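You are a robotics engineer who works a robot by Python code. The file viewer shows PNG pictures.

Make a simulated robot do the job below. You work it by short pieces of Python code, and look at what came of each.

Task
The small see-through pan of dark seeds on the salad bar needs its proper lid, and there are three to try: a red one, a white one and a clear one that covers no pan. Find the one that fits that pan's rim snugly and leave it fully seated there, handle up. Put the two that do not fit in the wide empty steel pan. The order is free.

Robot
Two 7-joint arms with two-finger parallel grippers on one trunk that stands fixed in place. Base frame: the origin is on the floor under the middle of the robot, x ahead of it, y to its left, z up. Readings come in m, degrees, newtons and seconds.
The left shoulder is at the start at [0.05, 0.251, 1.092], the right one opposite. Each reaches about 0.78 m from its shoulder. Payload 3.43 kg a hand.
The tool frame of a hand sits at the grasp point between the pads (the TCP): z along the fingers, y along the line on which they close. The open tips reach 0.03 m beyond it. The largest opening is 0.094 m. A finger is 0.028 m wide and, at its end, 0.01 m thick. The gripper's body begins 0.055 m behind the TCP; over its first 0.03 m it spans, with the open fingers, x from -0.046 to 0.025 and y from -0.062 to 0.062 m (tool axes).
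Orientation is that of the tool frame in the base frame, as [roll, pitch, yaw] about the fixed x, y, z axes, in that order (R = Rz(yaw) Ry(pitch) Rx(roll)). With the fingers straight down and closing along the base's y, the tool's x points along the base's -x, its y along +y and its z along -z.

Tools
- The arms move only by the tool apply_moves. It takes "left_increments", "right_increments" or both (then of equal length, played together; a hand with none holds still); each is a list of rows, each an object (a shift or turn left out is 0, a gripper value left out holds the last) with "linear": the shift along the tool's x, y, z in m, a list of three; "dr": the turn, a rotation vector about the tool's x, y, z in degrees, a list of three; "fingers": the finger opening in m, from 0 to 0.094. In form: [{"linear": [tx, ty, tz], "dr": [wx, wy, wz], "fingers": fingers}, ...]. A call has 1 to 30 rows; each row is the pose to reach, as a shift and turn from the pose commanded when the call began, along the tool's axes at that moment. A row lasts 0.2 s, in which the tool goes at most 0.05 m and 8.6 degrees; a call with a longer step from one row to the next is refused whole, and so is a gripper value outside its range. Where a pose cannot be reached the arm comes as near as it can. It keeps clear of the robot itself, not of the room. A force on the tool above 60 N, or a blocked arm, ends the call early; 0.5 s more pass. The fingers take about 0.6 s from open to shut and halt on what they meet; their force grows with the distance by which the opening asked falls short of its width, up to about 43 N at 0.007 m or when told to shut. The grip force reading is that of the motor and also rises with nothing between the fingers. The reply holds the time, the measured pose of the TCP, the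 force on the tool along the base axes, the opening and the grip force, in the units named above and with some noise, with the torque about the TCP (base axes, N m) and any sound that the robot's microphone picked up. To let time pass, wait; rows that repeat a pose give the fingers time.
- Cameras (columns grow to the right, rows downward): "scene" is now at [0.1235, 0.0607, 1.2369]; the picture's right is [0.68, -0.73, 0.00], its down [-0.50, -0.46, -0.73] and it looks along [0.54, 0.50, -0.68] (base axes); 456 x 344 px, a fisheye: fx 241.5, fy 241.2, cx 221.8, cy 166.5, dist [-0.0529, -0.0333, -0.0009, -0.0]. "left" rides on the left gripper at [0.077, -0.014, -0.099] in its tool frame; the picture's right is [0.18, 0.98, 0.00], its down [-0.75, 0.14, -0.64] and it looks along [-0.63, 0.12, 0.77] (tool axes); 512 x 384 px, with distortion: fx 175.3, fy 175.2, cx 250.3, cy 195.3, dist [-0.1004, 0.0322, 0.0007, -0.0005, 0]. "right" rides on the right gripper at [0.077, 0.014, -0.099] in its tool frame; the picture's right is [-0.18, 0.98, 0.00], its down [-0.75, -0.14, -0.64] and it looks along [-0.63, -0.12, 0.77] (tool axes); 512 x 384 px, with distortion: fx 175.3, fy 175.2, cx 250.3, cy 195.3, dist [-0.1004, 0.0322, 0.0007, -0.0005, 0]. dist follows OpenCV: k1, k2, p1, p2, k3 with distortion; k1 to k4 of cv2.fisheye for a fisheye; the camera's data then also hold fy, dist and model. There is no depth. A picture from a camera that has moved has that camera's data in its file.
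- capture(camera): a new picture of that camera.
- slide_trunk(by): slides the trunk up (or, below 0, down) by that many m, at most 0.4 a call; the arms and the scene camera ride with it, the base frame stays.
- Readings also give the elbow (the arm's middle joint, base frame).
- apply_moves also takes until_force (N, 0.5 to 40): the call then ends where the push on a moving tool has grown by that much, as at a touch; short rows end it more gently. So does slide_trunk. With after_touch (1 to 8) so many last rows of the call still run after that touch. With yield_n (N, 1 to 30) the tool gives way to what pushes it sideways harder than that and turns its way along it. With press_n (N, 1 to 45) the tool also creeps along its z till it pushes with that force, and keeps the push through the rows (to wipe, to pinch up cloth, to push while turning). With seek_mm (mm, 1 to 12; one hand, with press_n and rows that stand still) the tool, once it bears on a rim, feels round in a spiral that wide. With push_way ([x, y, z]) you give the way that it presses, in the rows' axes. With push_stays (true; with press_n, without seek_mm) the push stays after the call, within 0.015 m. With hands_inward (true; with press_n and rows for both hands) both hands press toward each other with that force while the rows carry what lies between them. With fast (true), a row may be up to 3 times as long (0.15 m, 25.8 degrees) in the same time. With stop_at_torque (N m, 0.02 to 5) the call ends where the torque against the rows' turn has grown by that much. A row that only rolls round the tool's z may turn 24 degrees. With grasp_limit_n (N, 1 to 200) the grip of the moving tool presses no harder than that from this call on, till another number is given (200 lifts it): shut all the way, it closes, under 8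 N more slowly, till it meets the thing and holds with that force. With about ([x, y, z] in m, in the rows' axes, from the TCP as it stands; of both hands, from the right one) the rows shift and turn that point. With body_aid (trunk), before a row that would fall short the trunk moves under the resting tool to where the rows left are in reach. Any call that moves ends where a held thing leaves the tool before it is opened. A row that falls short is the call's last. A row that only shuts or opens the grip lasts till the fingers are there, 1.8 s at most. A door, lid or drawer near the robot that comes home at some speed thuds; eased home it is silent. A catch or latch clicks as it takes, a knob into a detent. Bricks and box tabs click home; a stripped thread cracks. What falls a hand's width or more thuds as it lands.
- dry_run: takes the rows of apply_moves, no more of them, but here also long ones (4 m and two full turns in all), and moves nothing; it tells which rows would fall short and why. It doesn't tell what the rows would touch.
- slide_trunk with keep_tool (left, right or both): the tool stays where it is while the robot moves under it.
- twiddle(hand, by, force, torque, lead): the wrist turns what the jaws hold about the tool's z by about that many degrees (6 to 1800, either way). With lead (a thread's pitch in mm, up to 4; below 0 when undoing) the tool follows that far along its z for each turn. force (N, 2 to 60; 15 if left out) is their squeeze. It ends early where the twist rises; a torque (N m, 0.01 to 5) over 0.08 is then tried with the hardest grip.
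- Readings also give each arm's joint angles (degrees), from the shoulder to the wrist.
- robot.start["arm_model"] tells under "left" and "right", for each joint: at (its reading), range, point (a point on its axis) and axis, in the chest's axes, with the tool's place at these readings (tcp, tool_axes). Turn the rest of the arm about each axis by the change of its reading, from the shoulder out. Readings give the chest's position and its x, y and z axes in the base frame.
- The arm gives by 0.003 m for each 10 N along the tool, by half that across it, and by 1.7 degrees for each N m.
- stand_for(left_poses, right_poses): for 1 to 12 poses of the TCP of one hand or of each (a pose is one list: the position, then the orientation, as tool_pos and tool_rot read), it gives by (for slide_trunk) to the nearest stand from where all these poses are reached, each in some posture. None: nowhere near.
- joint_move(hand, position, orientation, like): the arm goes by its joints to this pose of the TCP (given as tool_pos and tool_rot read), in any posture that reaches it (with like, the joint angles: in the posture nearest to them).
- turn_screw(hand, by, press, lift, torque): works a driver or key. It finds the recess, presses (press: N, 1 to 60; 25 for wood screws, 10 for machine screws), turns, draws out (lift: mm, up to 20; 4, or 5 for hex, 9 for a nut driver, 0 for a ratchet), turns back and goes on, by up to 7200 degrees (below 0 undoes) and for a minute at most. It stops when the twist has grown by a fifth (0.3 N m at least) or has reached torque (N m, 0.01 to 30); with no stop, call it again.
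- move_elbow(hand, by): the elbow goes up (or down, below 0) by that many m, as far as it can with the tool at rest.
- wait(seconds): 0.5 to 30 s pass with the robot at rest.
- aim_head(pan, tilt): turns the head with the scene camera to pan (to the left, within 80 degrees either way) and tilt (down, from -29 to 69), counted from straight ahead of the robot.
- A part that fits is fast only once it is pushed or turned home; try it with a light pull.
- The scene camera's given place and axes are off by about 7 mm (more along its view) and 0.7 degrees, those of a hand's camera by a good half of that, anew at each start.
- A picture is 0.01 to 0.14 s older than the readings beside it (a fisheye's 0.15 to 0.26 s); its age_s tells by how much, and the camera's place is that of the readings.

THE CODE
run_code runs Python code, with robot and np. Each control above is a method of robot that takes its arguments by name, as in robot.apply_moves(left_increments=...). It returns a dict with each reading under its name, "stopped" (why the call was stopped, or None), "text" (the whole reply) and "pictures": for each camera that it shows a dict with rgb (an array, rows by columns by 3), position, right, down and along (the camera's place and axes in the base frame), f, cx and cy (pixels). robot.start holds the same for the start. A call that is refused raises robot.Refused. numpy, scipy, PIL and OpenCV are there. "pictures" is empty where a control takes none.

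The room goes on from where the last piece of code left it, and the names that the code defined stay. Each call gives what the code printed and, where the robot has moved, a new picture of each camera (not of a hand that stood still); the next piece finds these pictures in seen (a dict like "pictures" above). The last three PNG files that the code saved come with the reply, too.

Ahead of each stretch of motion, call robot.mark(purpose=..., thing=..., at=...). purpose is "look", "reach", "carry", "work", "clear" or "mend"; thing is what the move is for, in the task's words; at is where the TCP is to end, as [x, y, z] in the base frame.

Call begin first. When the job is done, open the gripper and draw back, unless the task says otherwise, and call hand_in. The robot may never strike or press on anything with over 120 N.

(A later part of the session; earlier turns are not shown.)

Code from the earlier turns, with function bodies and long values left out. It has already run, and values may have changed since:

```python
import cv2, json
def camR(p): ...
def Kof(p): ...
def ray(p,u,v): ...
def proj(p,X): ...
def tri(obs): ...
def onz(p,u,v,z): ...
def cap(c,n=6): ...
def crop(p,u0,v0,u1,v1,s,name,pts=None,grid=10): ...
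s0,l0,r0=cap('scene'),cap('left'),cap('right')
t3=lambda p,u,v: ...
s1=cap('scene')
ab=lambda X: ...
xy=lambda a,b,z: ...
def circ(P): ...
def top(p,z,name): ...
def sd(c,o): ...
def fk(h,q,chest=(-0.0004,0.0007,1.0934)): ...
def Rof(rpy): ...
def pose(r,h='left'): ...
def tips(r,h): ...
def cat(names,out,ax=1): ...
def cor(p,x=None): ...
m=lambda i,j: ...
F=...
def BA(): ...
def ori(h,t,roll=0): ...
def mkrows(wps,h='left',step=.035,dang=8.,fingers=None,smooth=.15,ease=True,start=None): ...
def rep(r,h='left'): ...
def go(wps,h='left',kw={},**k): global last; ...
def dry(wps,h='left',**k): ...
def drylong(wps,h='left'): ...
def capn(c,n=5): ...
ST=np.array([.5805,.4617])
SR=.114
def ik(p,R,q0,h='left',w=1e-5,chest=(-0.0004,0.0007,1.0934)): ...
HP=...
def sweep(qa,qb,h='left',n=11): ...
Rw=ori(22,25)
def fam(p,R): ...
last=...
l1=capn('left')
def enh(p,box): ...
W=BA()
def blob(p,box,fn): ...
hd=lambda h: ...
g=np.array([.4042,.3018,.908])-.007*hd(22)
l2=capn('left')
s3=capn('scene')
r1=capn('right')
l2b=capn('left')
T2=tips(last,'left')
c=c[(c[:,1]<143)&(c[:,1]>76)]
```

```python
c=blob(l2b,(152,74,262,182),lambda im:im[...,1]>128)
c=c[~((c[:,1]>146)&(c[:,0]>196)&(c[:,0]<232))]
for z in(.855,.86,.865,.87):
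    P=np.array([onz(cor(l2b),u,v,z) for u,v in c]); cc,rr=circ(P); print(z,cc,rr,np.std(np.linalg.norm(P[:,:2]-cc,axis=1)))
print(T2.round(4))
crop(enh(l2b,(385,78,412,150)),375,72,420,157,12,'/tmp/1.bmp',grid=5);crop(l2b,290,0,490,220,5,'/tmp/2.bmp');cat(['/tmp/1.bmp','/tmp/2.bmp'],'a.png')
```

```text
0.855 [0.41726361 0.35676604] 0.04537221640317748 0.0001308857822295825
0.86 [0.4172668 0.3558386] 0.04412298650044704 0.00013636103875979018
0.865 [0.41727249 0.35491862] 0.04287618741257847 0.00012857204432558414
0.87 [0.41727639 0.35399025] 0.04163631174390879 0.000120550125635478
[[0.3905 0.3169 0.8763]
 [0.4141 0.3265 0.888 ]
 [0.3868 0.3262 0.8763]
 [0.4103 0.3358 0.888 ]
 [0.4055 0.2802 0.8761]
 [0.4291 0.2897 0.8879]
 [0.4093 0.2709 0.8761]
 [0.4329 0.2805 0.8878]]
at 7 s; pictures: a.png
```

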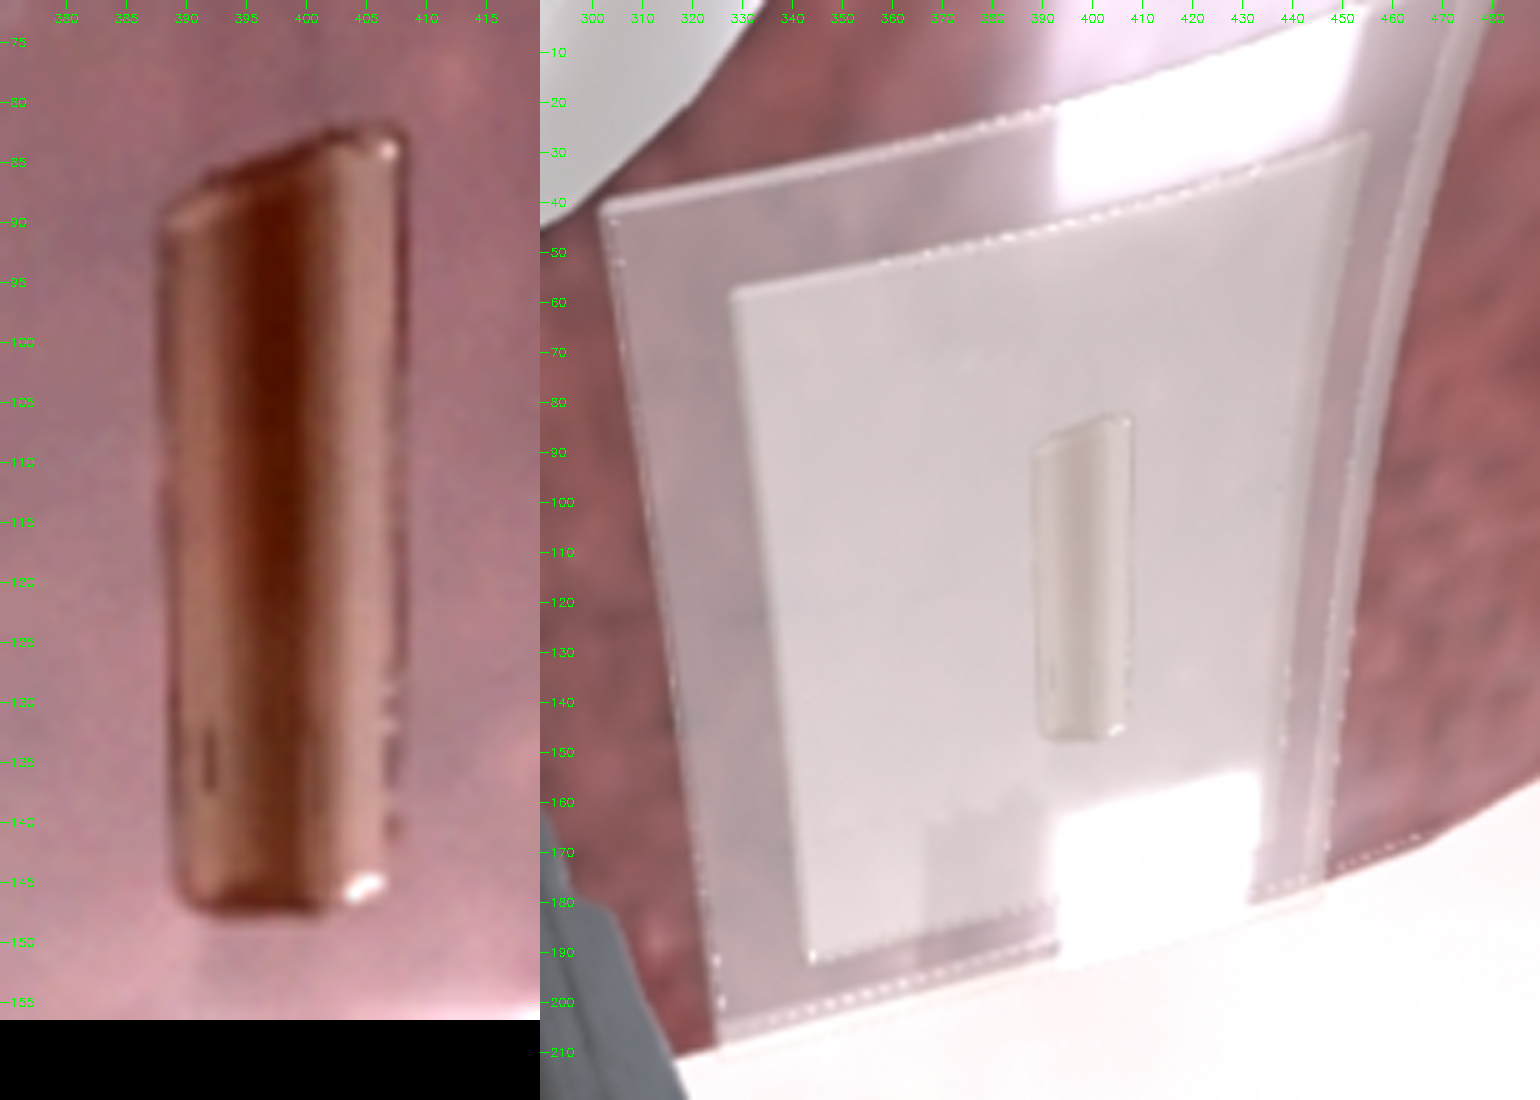

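```python
Rw=ori(28,28)
g=np.array([.4177,.3549,.9105])-.007*hd(28)
robot.mark(purpose='mend',thing='white lid',at=g.tolist())
p,R=pose(last)
go([(p+[-.002,0,.032],R),(g+[-.003,-.002,.032],Rw)],step=.016,fingers=.04)
l3=capn('left',3)
go([(g,Rw)],step=.006,kw=dict(until_force=3))
l4=capn('left',3)
K=[[.4177,.3549,.892]]
crop(cor(l3),170,90,330,240,5,'/tmp/1.bmp',K);crop(cor(l4),170,90,330,240,5,'/tmp/2.bmp',K);cat(['/tmp/1.bmp','/tmp/2.bmp'],'a.png')
```

```text
stop None {'t': 9.2, 'tool_pos': [0.4101, 0.3516, 0.942], 'tool_rot': [179.7, -28.0, 27.9], 'force': [-0.1, 0.2, -0.4], 'moment': [0.02, -0.03, 0.02], 'grip_width': 0.0397, 'grasp_force': 0.1, 'joint angles': [110.4, 74.2, -108.7, 129.3, 67.0, -83.6, -95.8], 'elbow': [0.148, 0.5329, 1.1216], "left joints allow a turn about the tool's z of": [80.0, -270.0], 'chest position': [-0.0004, 0.0007, 1.0932]}
["left joints allow a turn about the tool's z of: [80.0, -270.0]"]
stop None {'t': 10.9, 'tool_pos': [0.4094, 0.3507, 0.91], 'tool_rot': [179.7, -28.0, 28.0], 'force': [-1.3, 0.5, 0.7], 'moment': [-0.01, 0.01, -0.02], 'grip_width': 0.0397, 'grasp_force': 0.3, 'joint angles': [106.0, 73.9, -110.8, 129.3, 61.9, -80.1, -93.2], 'elbow': [0.1485, 0.5307, 1.1119], "left joints allow a turn about the tool's z of": [80.0, -270.0], 'chest position': [-0.0004, 0.0007, 1.0932]}
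["left joints allow a turn about the tool's z of: [80.0, -270.0]"]
at 11 s; pictures: scene, left, a.png
```

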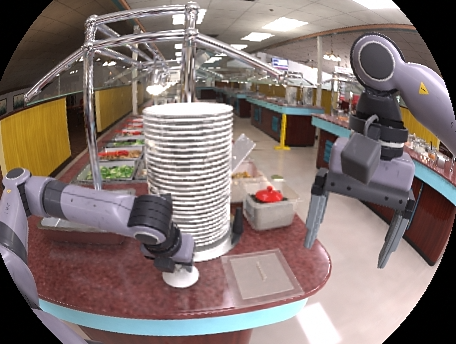

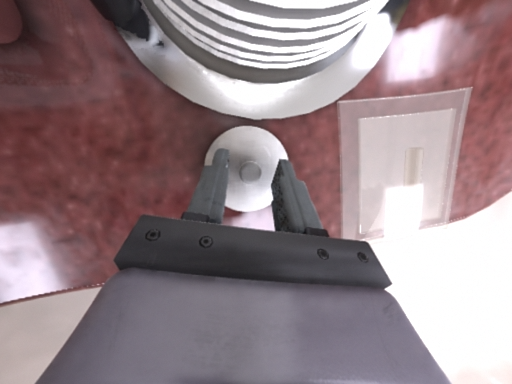

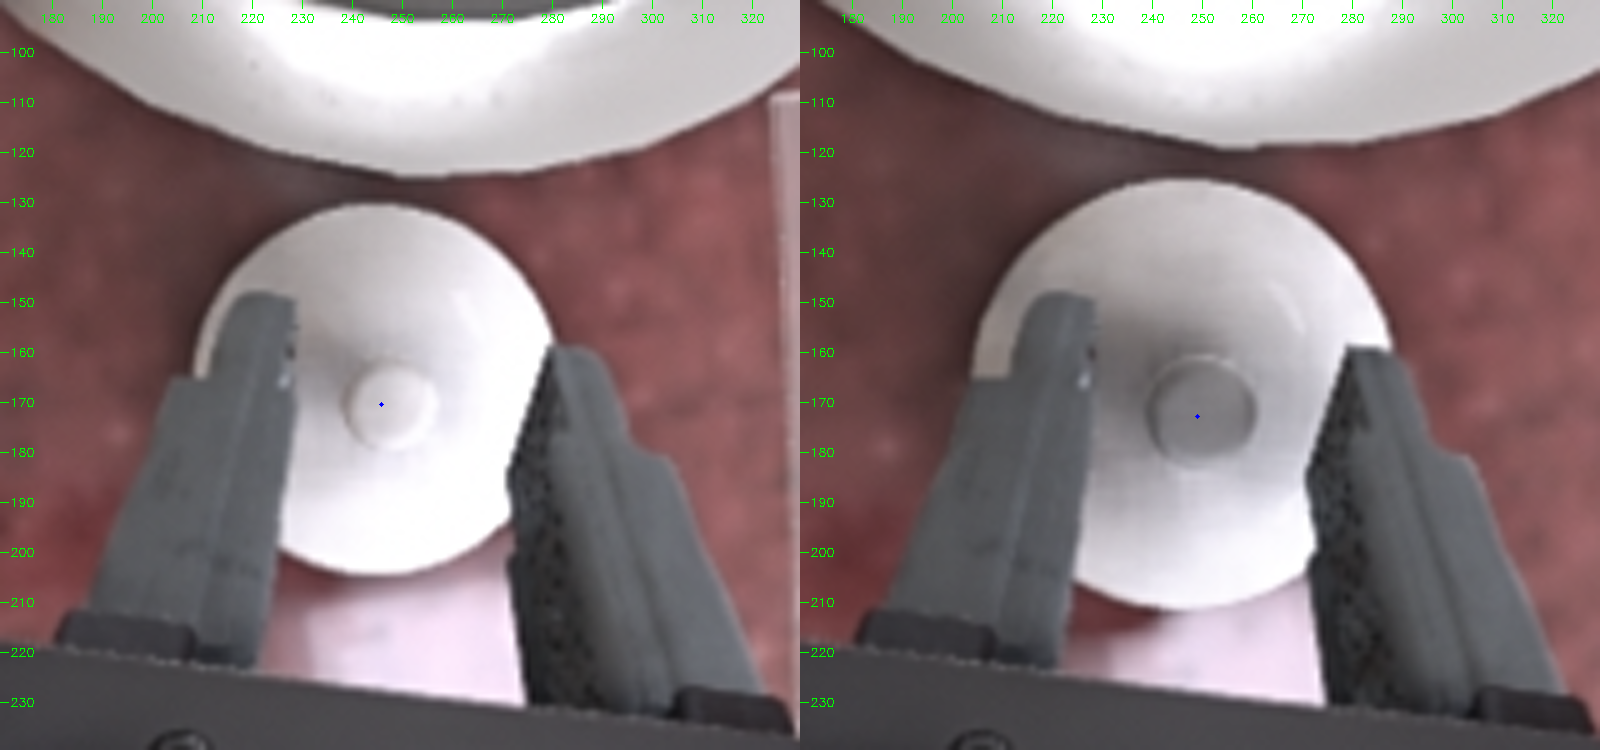

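```python
def grip(w,h='left',n=1,**kw):
    global last
    last=robot.apply_moves(**{h+'_increments':[{'fingers':w}]*n},**kw); rep(last,h); return last
robot.mark(purpose='reach',thing='white lid',at=last['left_tool_pos'])
grip(0.0,grasp_limit_n=25)
gw=pose(last)
tw=xy(.765,.325,.975)
wc=[(gw[0]+[-.01,0,.04],ori(30,28)),(xy(.55,.10,.995),ori(48,28)),(xy(.66,.25,1.005),ori(62,28)),(tw,ori(68,28))]
dry(wc)
```

```text
stop None {'t': 12.2, 'tool_pos': [0.4095, 0.3506, 0.91], 'tool_rot': [-179.9, -28.2, 28.1], 'force': [-1.0, 1.2, -0.2], 'mean force': [-0.14, 0.04, -0.11], 'moment': [-0.02, -0.04, 0.05], 'grip_width': 0.0185, 'grasp_force': 24.7, 'joint angles': [105.9, 73.5, -110.8, 129.4, 61.4, -80.6, -92.6], 'elbow': [0.1465, 0.5306, 1.1157], "left joints allow a turn about the tool's z of": [80.0, -270.0], 'chest position': [-0.0004, 0.0007, 1.0932]}
["left joints allow a turn about the tool's z of: [80.0, -270.0]"]
16 every row is in reach
at 12 s; pictures: scene, left
```

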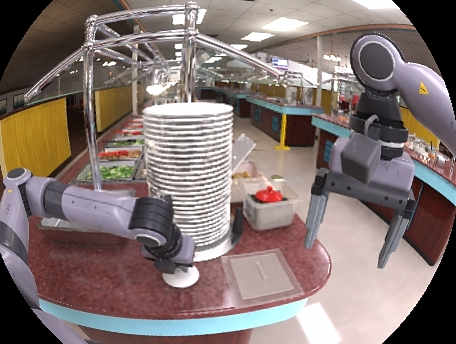

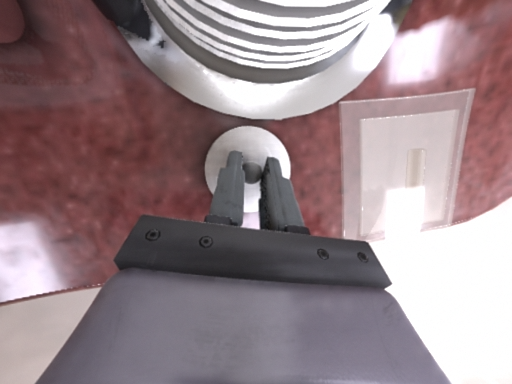

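```python
back=[(xy(.6,.2,1.02),ori(55,30)),(xy(.5,-.1,1.04),ori(25,33)),([.6,.2,1.05],ori(15,50)),([.77,.308,1.03],ori(15,52)),([.77,.308,.97],ori(15,52))]
drylong(wc+[(tw-[0,0,.06],ori(68,28)),(tw,ori(68,28))]+back)
robot.mark(purpose='carry',thing='white lid',at=(tw-[0,0,.063]).tolist())
go(wc,step=.03)
l5=capn('left'); s4=capn('scene')
crop(cor(l5),0,0,512,384,3,'a.png',[xy(a,b,.91) for a in(.66,.92) for b in (.10,.425)],grid=20)
crop(cor(s4),0,120,200,280,7,'b.png',[xy(a,b,.91) for a in(.66,.92) for b in (.10,.425)],grid=20)
```

```text
every row is in reach
stop None {'t': 16.3, 'tool_pos': [0.3108, 0.7712, 0.9759], 'tool_rot': [-180.0, -28.1, 67.9], 'force': [0.0, 0.3, -0.9], 'moment': [0.02, -0.04, -0.01], 'grip_width': 0.0184, 'grasp_force': 24.2, 'joint angles': [118.5, 97.9, -102.8, 72.7, 63.0, -82.4, -138.9], 'elbow': [0.0341, 0.5485, 1.0774], "left joints allow a turn about the tool's z of": [30.0, -310.0], 'chest position': [-0.0004, 0.0008, 1.0935]}
["left joints allow a turn about the tool's z of: [30.0, -310.0]"]
at 16 s; pictures: scene, left, a.png, b.png
```

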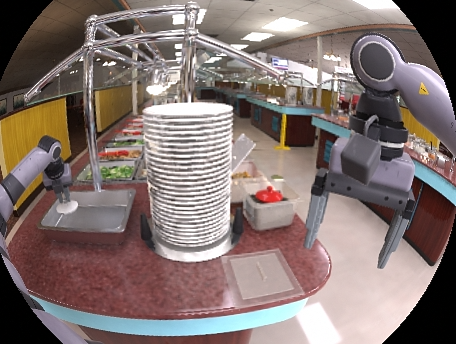

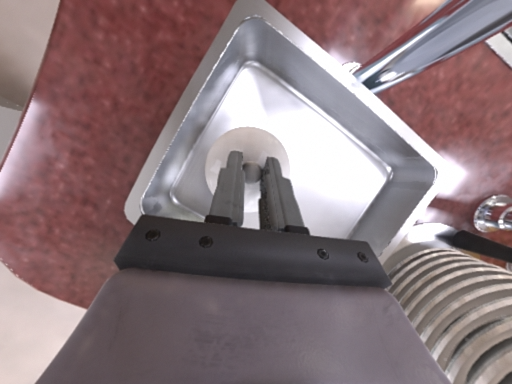

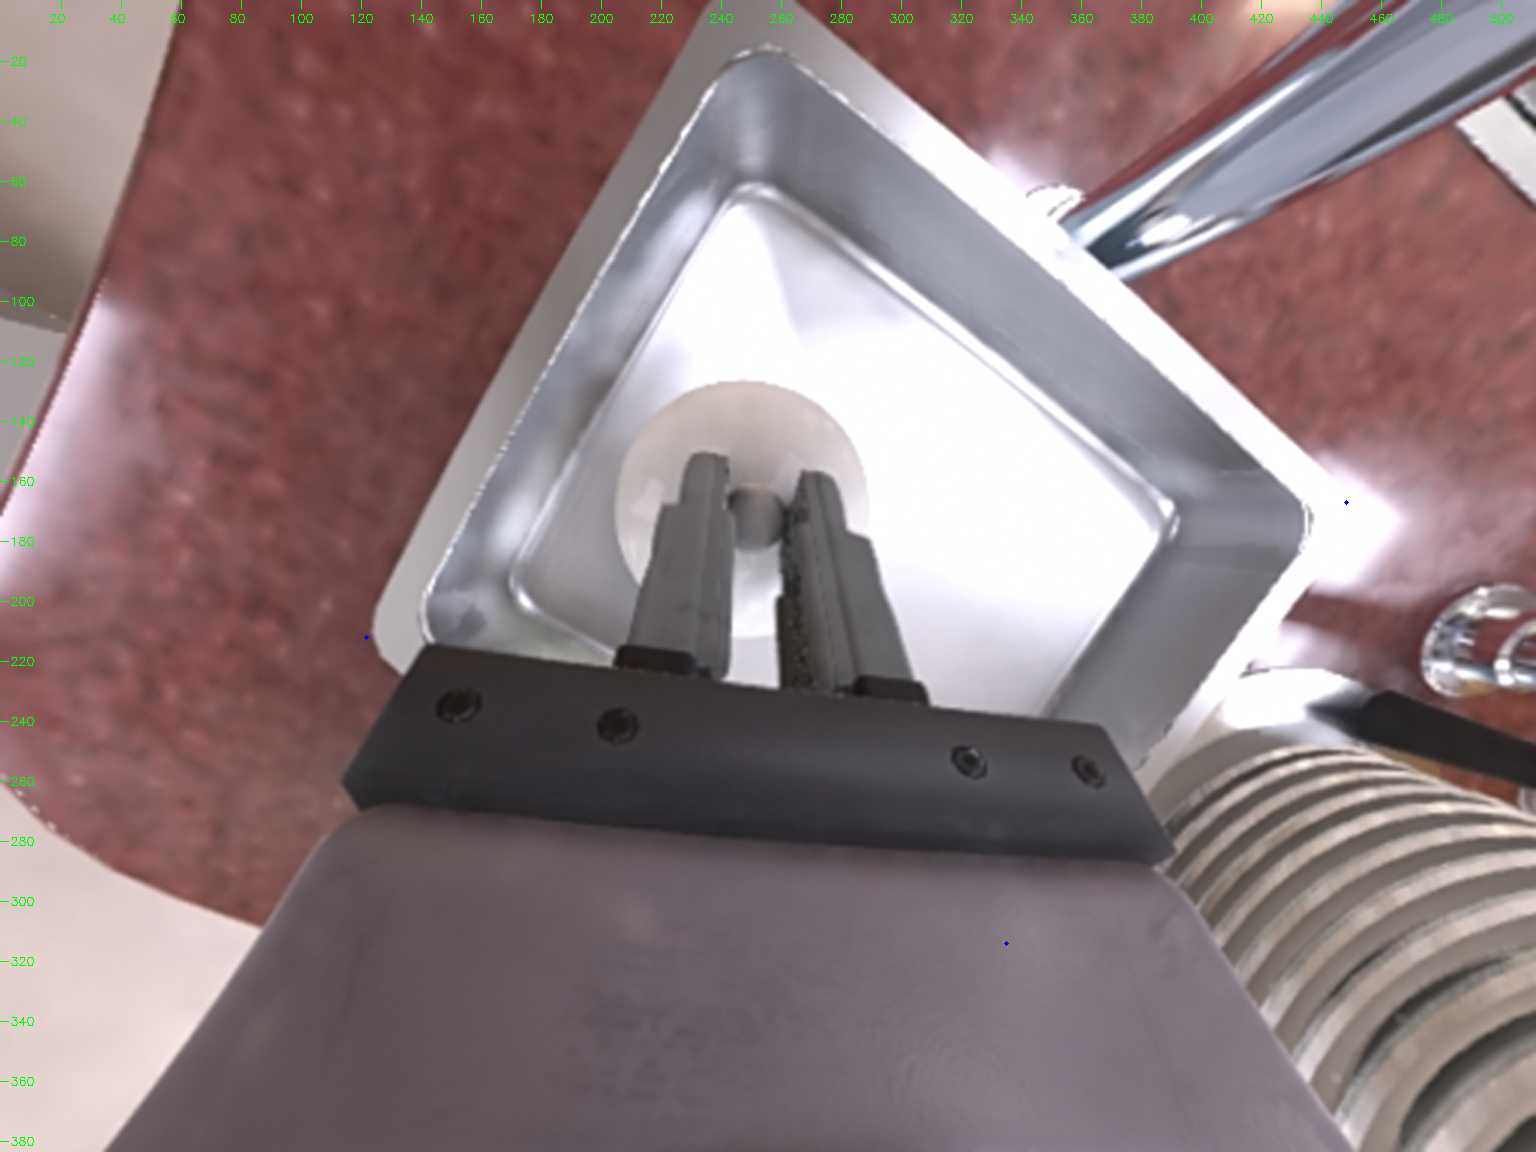

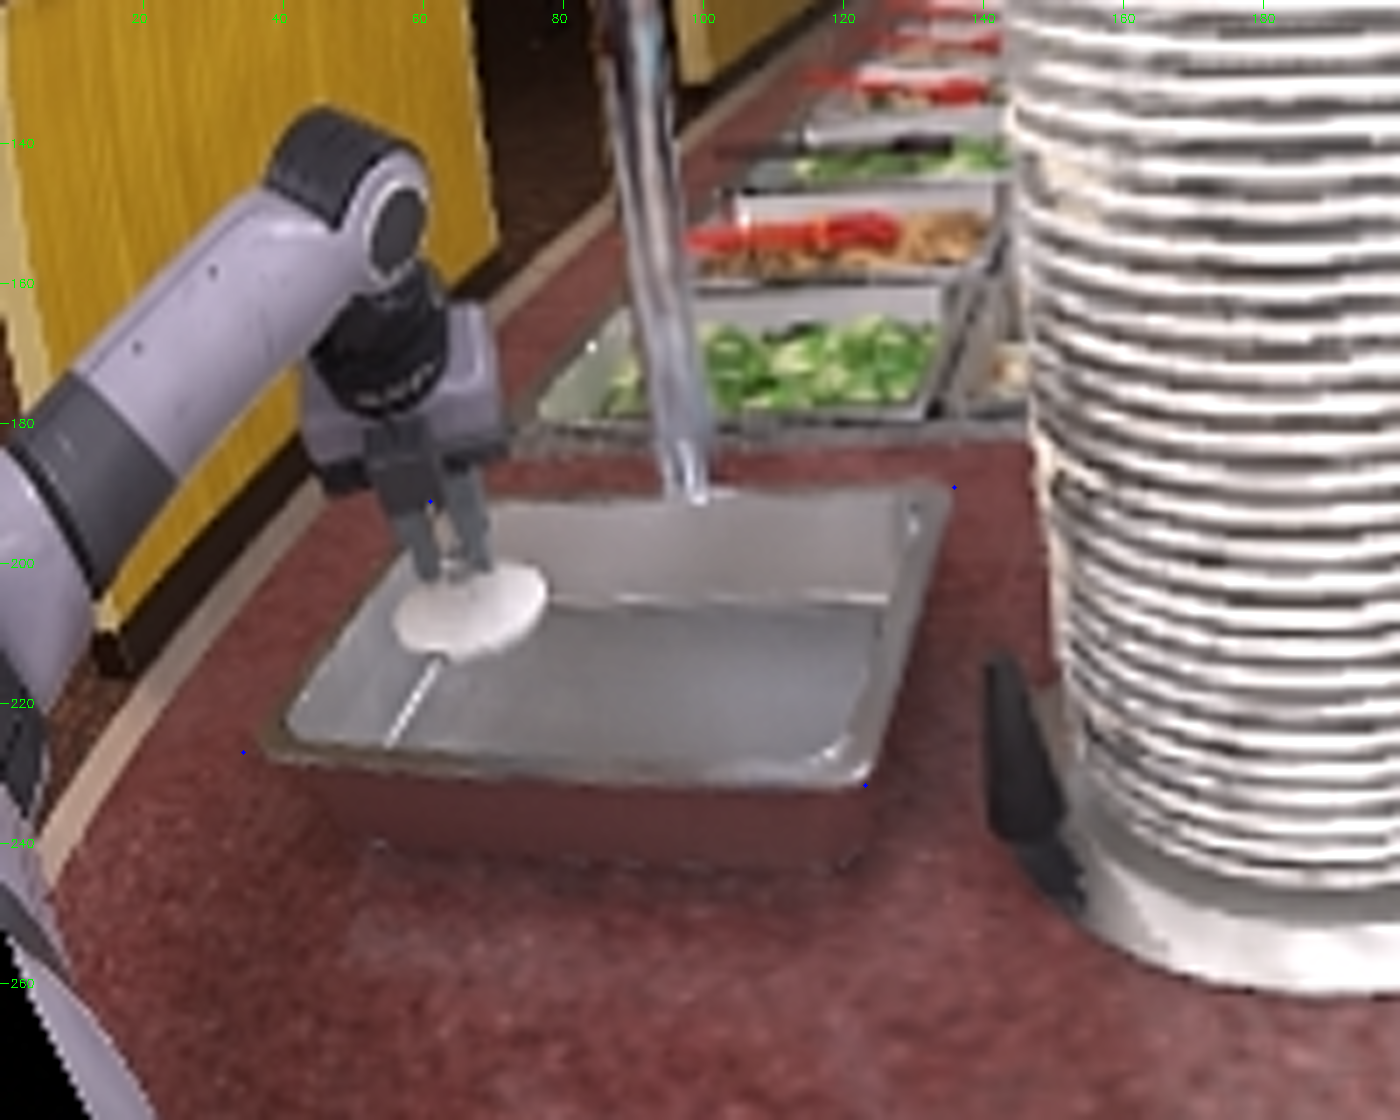

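```python
print([ab(onz(cor(l5),*q,.853)) for q in[(250,61),(171,195),(392,172)]])
p,R=pose(last)
go([([p[0],p[1],.928],R)],step=.014)
go([([p[0],p[1],.904],R)],step=.003,kw=dict(until_force=2.5))
```

```text
[array([0.8975, 0.3932, 0.853 ]), array([0.6855, 0.3963, 0.853 ]), array([0.8958, 0.1169, 0.853 ])]
stop None {'t': 17.6, 'tool_pos': [0.3108, 0.7713, 0.928], 'tool_rot': [180.0, -28.1, 67.9], 'force': [-0.9, 0.1, -1.1], 'moment': [-0.03, 0.02, -0.01], 'grip_width': 0.0184, 'grasp_force': 24.1, 'joint angles': [113.9, 99.2, -108.0, 73.5, 65.5, -73.7, -135.3], 'elbow': [0.0248, 0.5483, 1.075], "left joints allow a turn about the tool's z of": [30.0, -310.0], 'chest position': [-0.0004, 0.0008, 1.0935]}
["left joints allow a turn about the tool's z of: [30.0, -310.0]"]
stop stopped in row 7 (left hand): the force on the tool changed by as much as was asked; the commanded pose now lies on the row's line, as far along as the tool got {'t': 19.6, 'tool_pos': [0.3107, 0.7711, 0.9144], 'tool_rot': [180.0, -28.2, 67.9], 'force': [0.1, -0.6, 0.4], 'moment': [0.04, -0.01, -0.01], 'grip_width': 0.0185, 'grasp_force': 24.7, 'joint angles': [112.5, 99.3, -109.5, 73.7, 66.0, -71.2, -134.2], 'elbow': [0.0237, 0.5486, 1.0745], "left joints allow a turn about the tool's z of": [30.0, -310.0], 'chest position': [-0.0004, 0.0007, 1.0934]}
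["left joints allow a turn about the tool's z of: [30.0, -310.0]", "stopped in row 7 (left hand): the force on the tool changed by as much as was asked; the commanded pose now lies on the row's line, as far along as the tool got"]
at 20 s; pictures: scene, left
```

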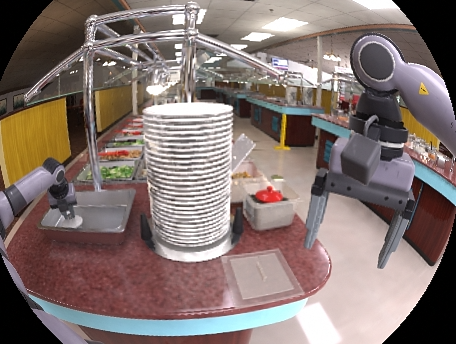

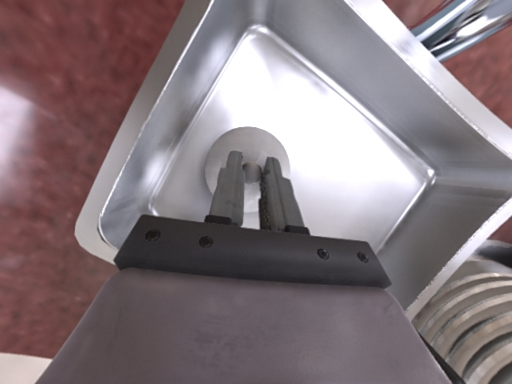

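```python
robot.mark(purpose='clear',thing='white lid',at=[.305,.76,.97])
grip(.045)
p,R=pose(last)
wl=[(p+[-.005,-.012,.055],R),(xy(.62,.22,1.02),ori(56,30)),(xy(.51,0,1.04),ori(35,32)),([.45,.255,1.05],ori(20,38)),([.63,.225,1.06],ori(16,55))]
wr=[([.67,.02,1.0],ori(65,82))]
rl,pl=mkrows(wl,step=.04); rr,pr=mkrows(wr,'right',dang=7)
print(len(rl),len(rr))
def clr(poses):
    out=[]
    for P,R in poses:
        H=P+HP@R.T; out.append(min(np.linalg.norm(H[:,:2]-ST,axis=1).min()-SR,np.linalg.norm((P-.19*R[:,2])[:2]-ST)-SR-.05))
    return np.round(out,3)
print(clr(pl))
rr=rr+[rr[-1]]*(len(rl)-len(rr))
print(robot.dry_run(left_increments=rl,right_increments=rr)['text'])
```

```text
stop None {'t': 20.3, 'tool_pos': [0.3107, 0.7711, 0.9144], 'tool_rot': [180.0, -28.2, 67.9], 'force': [-0.1, 0.5, 0.2], 'mean force': [-0.16, -0.12, 0.27], 'moment': [-0.01, 0.01, -0.02], 'grip_width': 0.0446, 'grasp_force': 0.1, 'joint angles': [112.5, 99.4, -109.5, 73.7, 66.0, -71.2, -134.2], 'elbow': [0.0237, 0.5486, 1.0745], "left joints allow a turn about the tool's z of": [30.0, -310.0], 'chest position': [-0.0004, 0.0007, 1.0935]}
["left joints allow a turn about the tool's z of: [30.0, -310.0]"]
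21 20
[0.204 0.198 0.188 0.179 0.166 0.153 0.13  0.107 0.089 0.08  0.08  0.083
 0.083 0.08  0.075 0.069 0.055 0.047 0.049 0.06  0.07 ]
every row is in reach
at 20 s; pictures: scene, left
```

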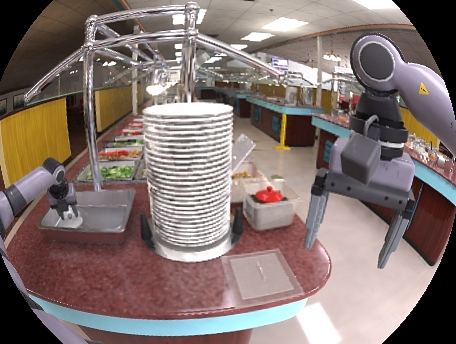

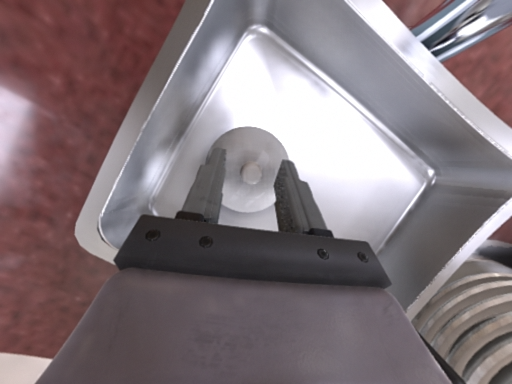

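```python
wl[-2]=([.45,.245,1.05],ori(20,38)); wl[-1]=([.63,.215,1.06],ori(16,55))
rl,pl=mkrows(wl,step=.04); rr,pr=mkrows(wr,'right',dang=7); rr=rr+[rr[-1]]*(len(rl)-len(rr))
robot.mark(purpose='reach',thing='red lid',at=[.77,.31,.975])
last=robot.apply_moves(left_increments=rl,right_increments=rr); rep(last); rep(last,'right')
l6=capn('left'); s5=capn('scene'); r2=capn('right'); st6=last
T6=np.vstack([tips(last,'left'),tips(last,'right')])
crop(cor(l6),0,0,512,384,3,'a.png',np.array(list(W.values())),grid=20)
crop(cor(r2),0,0,512,384,3,'b.png',np.vstack([list(W.values()),T6]),grid=20)
```

```text
stop None {'t': 25.2, 'tool_pos': [0.6324, 0.2155, 1.0594], 'tool_rot': [180.0, -54.7, 16.2], 'force': [-0.1, 0.7, -0.4], 'moment': [-0.01, 0.01, 0.02], 'grip_width': 0.0446, 'grasp_force': 0.0, 'joint angles': [107.5, 32.6, -100.5, 88.4, 51.5, -74.1, -101.1], 'elbow': [0.2991, 0.3956, 1.169], "left joints allow a turn about the tool's z of": [80.0, -340.0], 'chest position': [-0.0005, 0.0009, 1.0937]}
["left joints allow a turn about the tool's z of: [80.0, -340.0]", "right joints allow a turn about the tool's z of: [280.0, -100.0]"]
stop None {'t': 25.2, 'tool_pos': [0.6702, 0.0215, 1.0013], 'tool_rot': [179.4, -82.1, 65.6], 'force': [-0.5, 0.4, -0.7], 'moment': [-0.01, -0.01, 0.01], 'grip_width': 0.0942, 'grasp_force': 0.1, 'joint angles': [72.7, 10.1, -63.1, 46.8, -48.9, 35.6, -70.7], 'elbow': [0.3367, -0.2856, 1.0131], "right joints allow a turn about the tool's z of": [280.0, -100.0], 'chest position': [-0.0005, 0.0009, 1.0937]}
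["left joints allow a turn about the tool's z of: [80.0, -340.0]", "right joints allow a turn about the tool's z of: [280.0, -100.0]"]
at 25 s; pictures: scene, right, left, a.png, b.png
```

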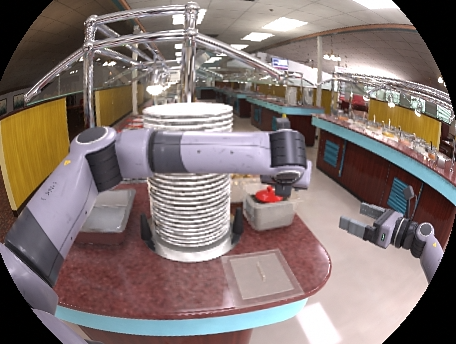

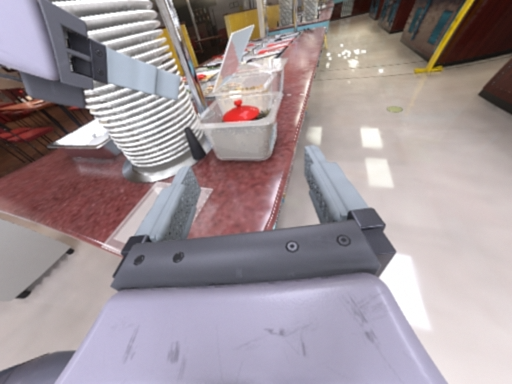

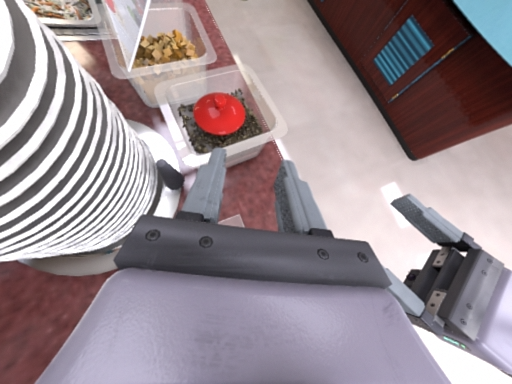

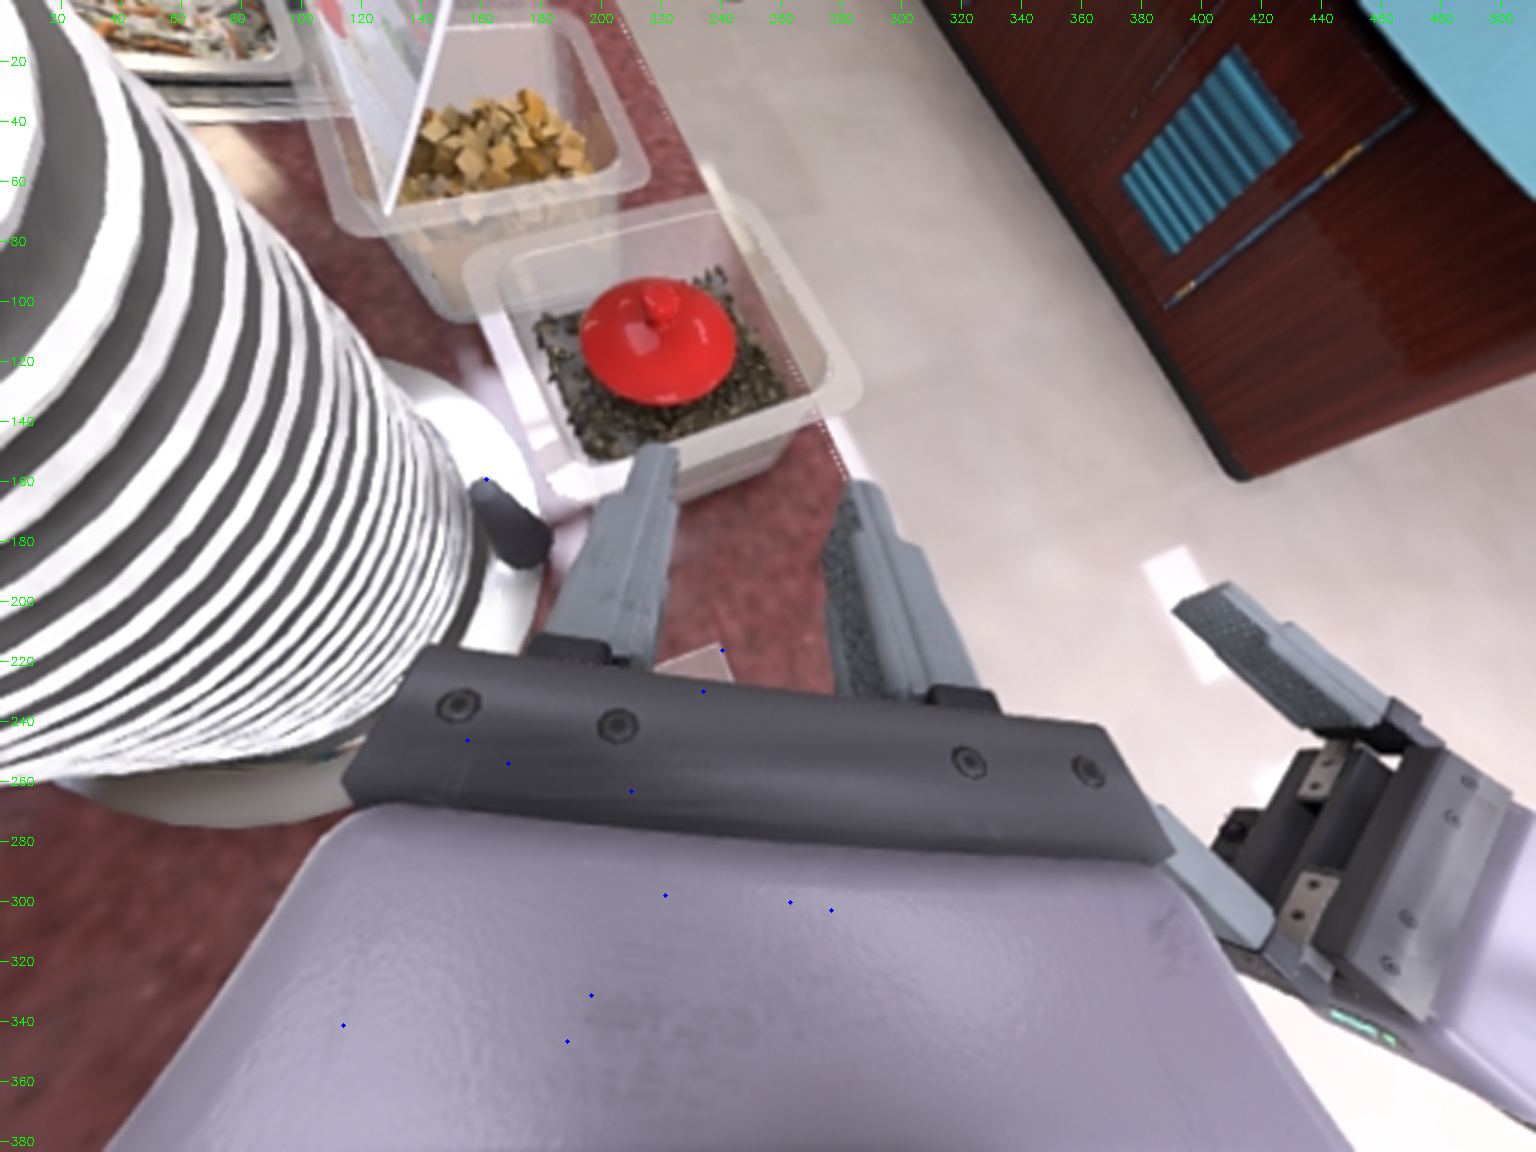

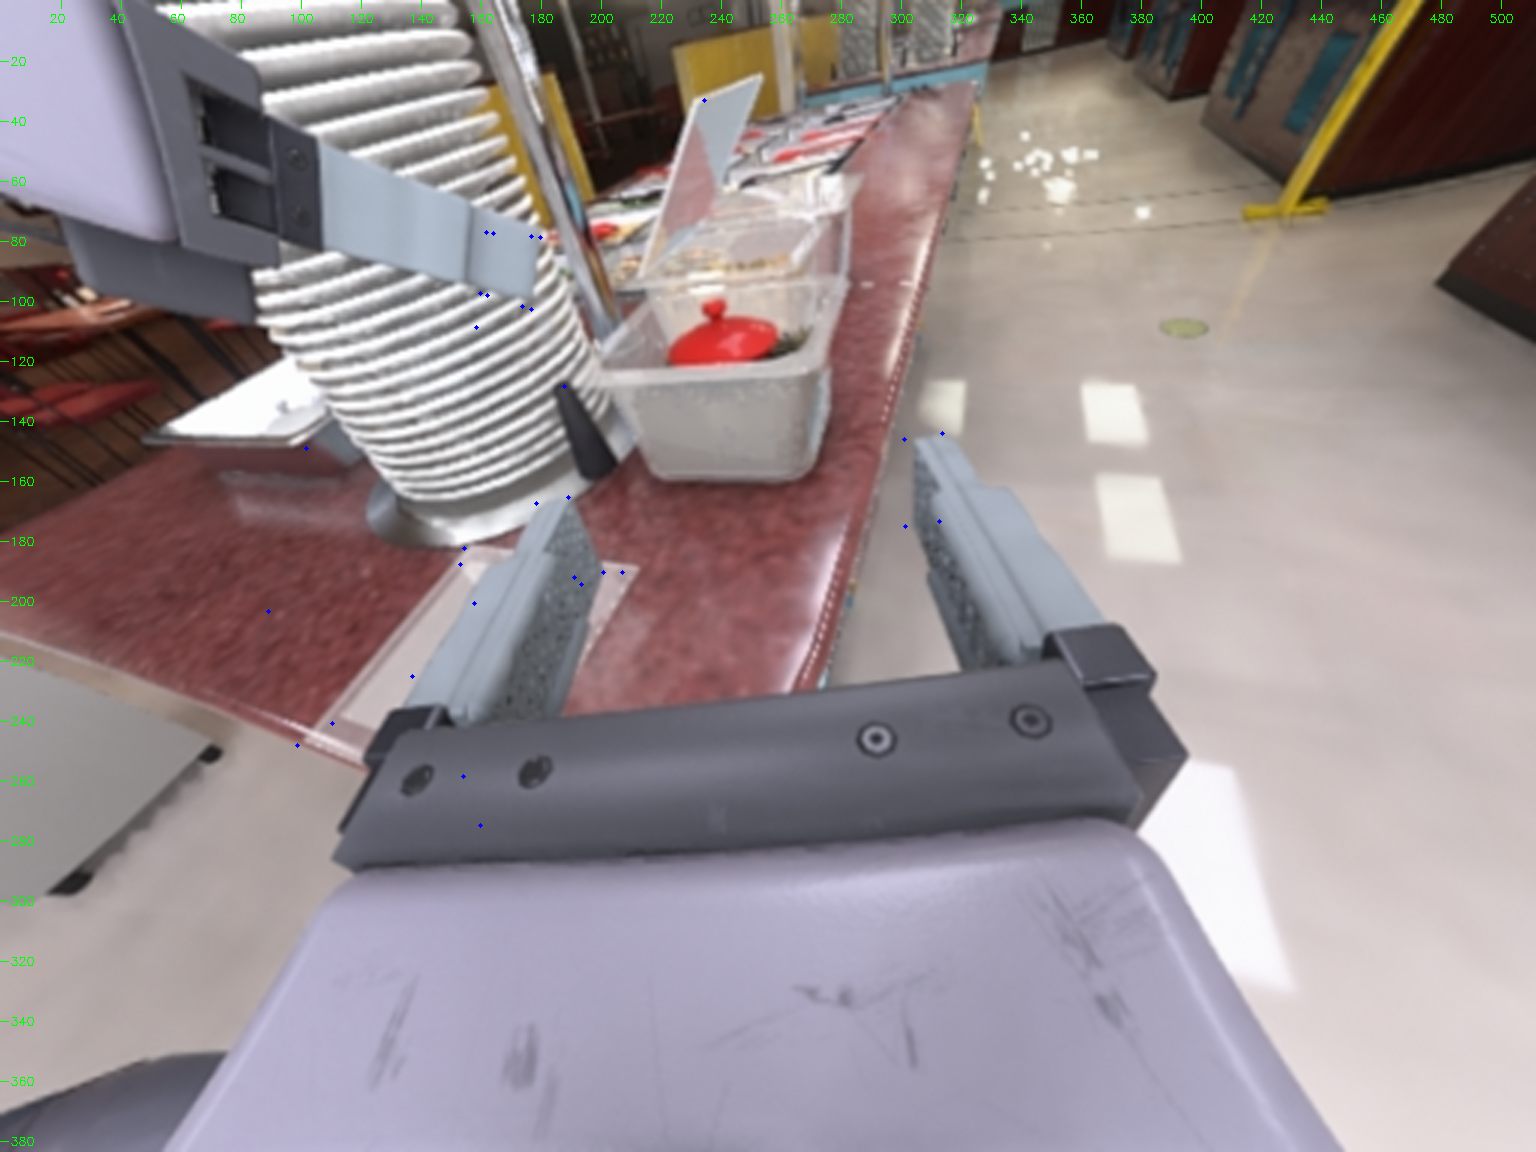

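```python
crop(l6,145,55,300,185,9,'a.png')
crop(r2,150,70,295,200,9,'b.png')
crop(cor(l6),380,185,430,225,12,'/tmp/1.bmp',T6,grid=5);crop(cor(l6),215,140,295,230,8,'/tmp/2.bmp',T6);crop(cor(s5),255,165,385,240,8,'/tmp/3.bmp',T6);cat(['/tmp/1.bmp','/tmp/2.bmp'],'/tmp/4.bmp');cat(['/tmp/4.bmp','/tmp/3.bmp'],'c.png',0)
print(proj(cor(l6),T6).round(1),proj(cor(r2),T6[:8]).round(1))
```

```text
[[223.1 176.1]
 [226.1 148.1]
 [212.2 174.5]
 [213.9 146.2]
 [270.5 183.1]
 [278.8 156.9]
 [280.6 184.7]
 [290.  158.9]
 [351.3 247.6]
 [366.  246. ]
 [346.8 253.4]
 [361.3 252.6]
 [386.6 199.6]
 [403.2 192.8]
 [389.8 195.2]
 [406.5 188. ]] [[162.1  98.1]
 [164.1  77.3]
 [159.8  97.4]
 [161.7  77.1]
 [173.7 101.7]
 [176.6  78.4]
 [176.7 102.6]
 [179.8  78.7]]
at 25 s; pictures: a.png, b.png, c.png
```

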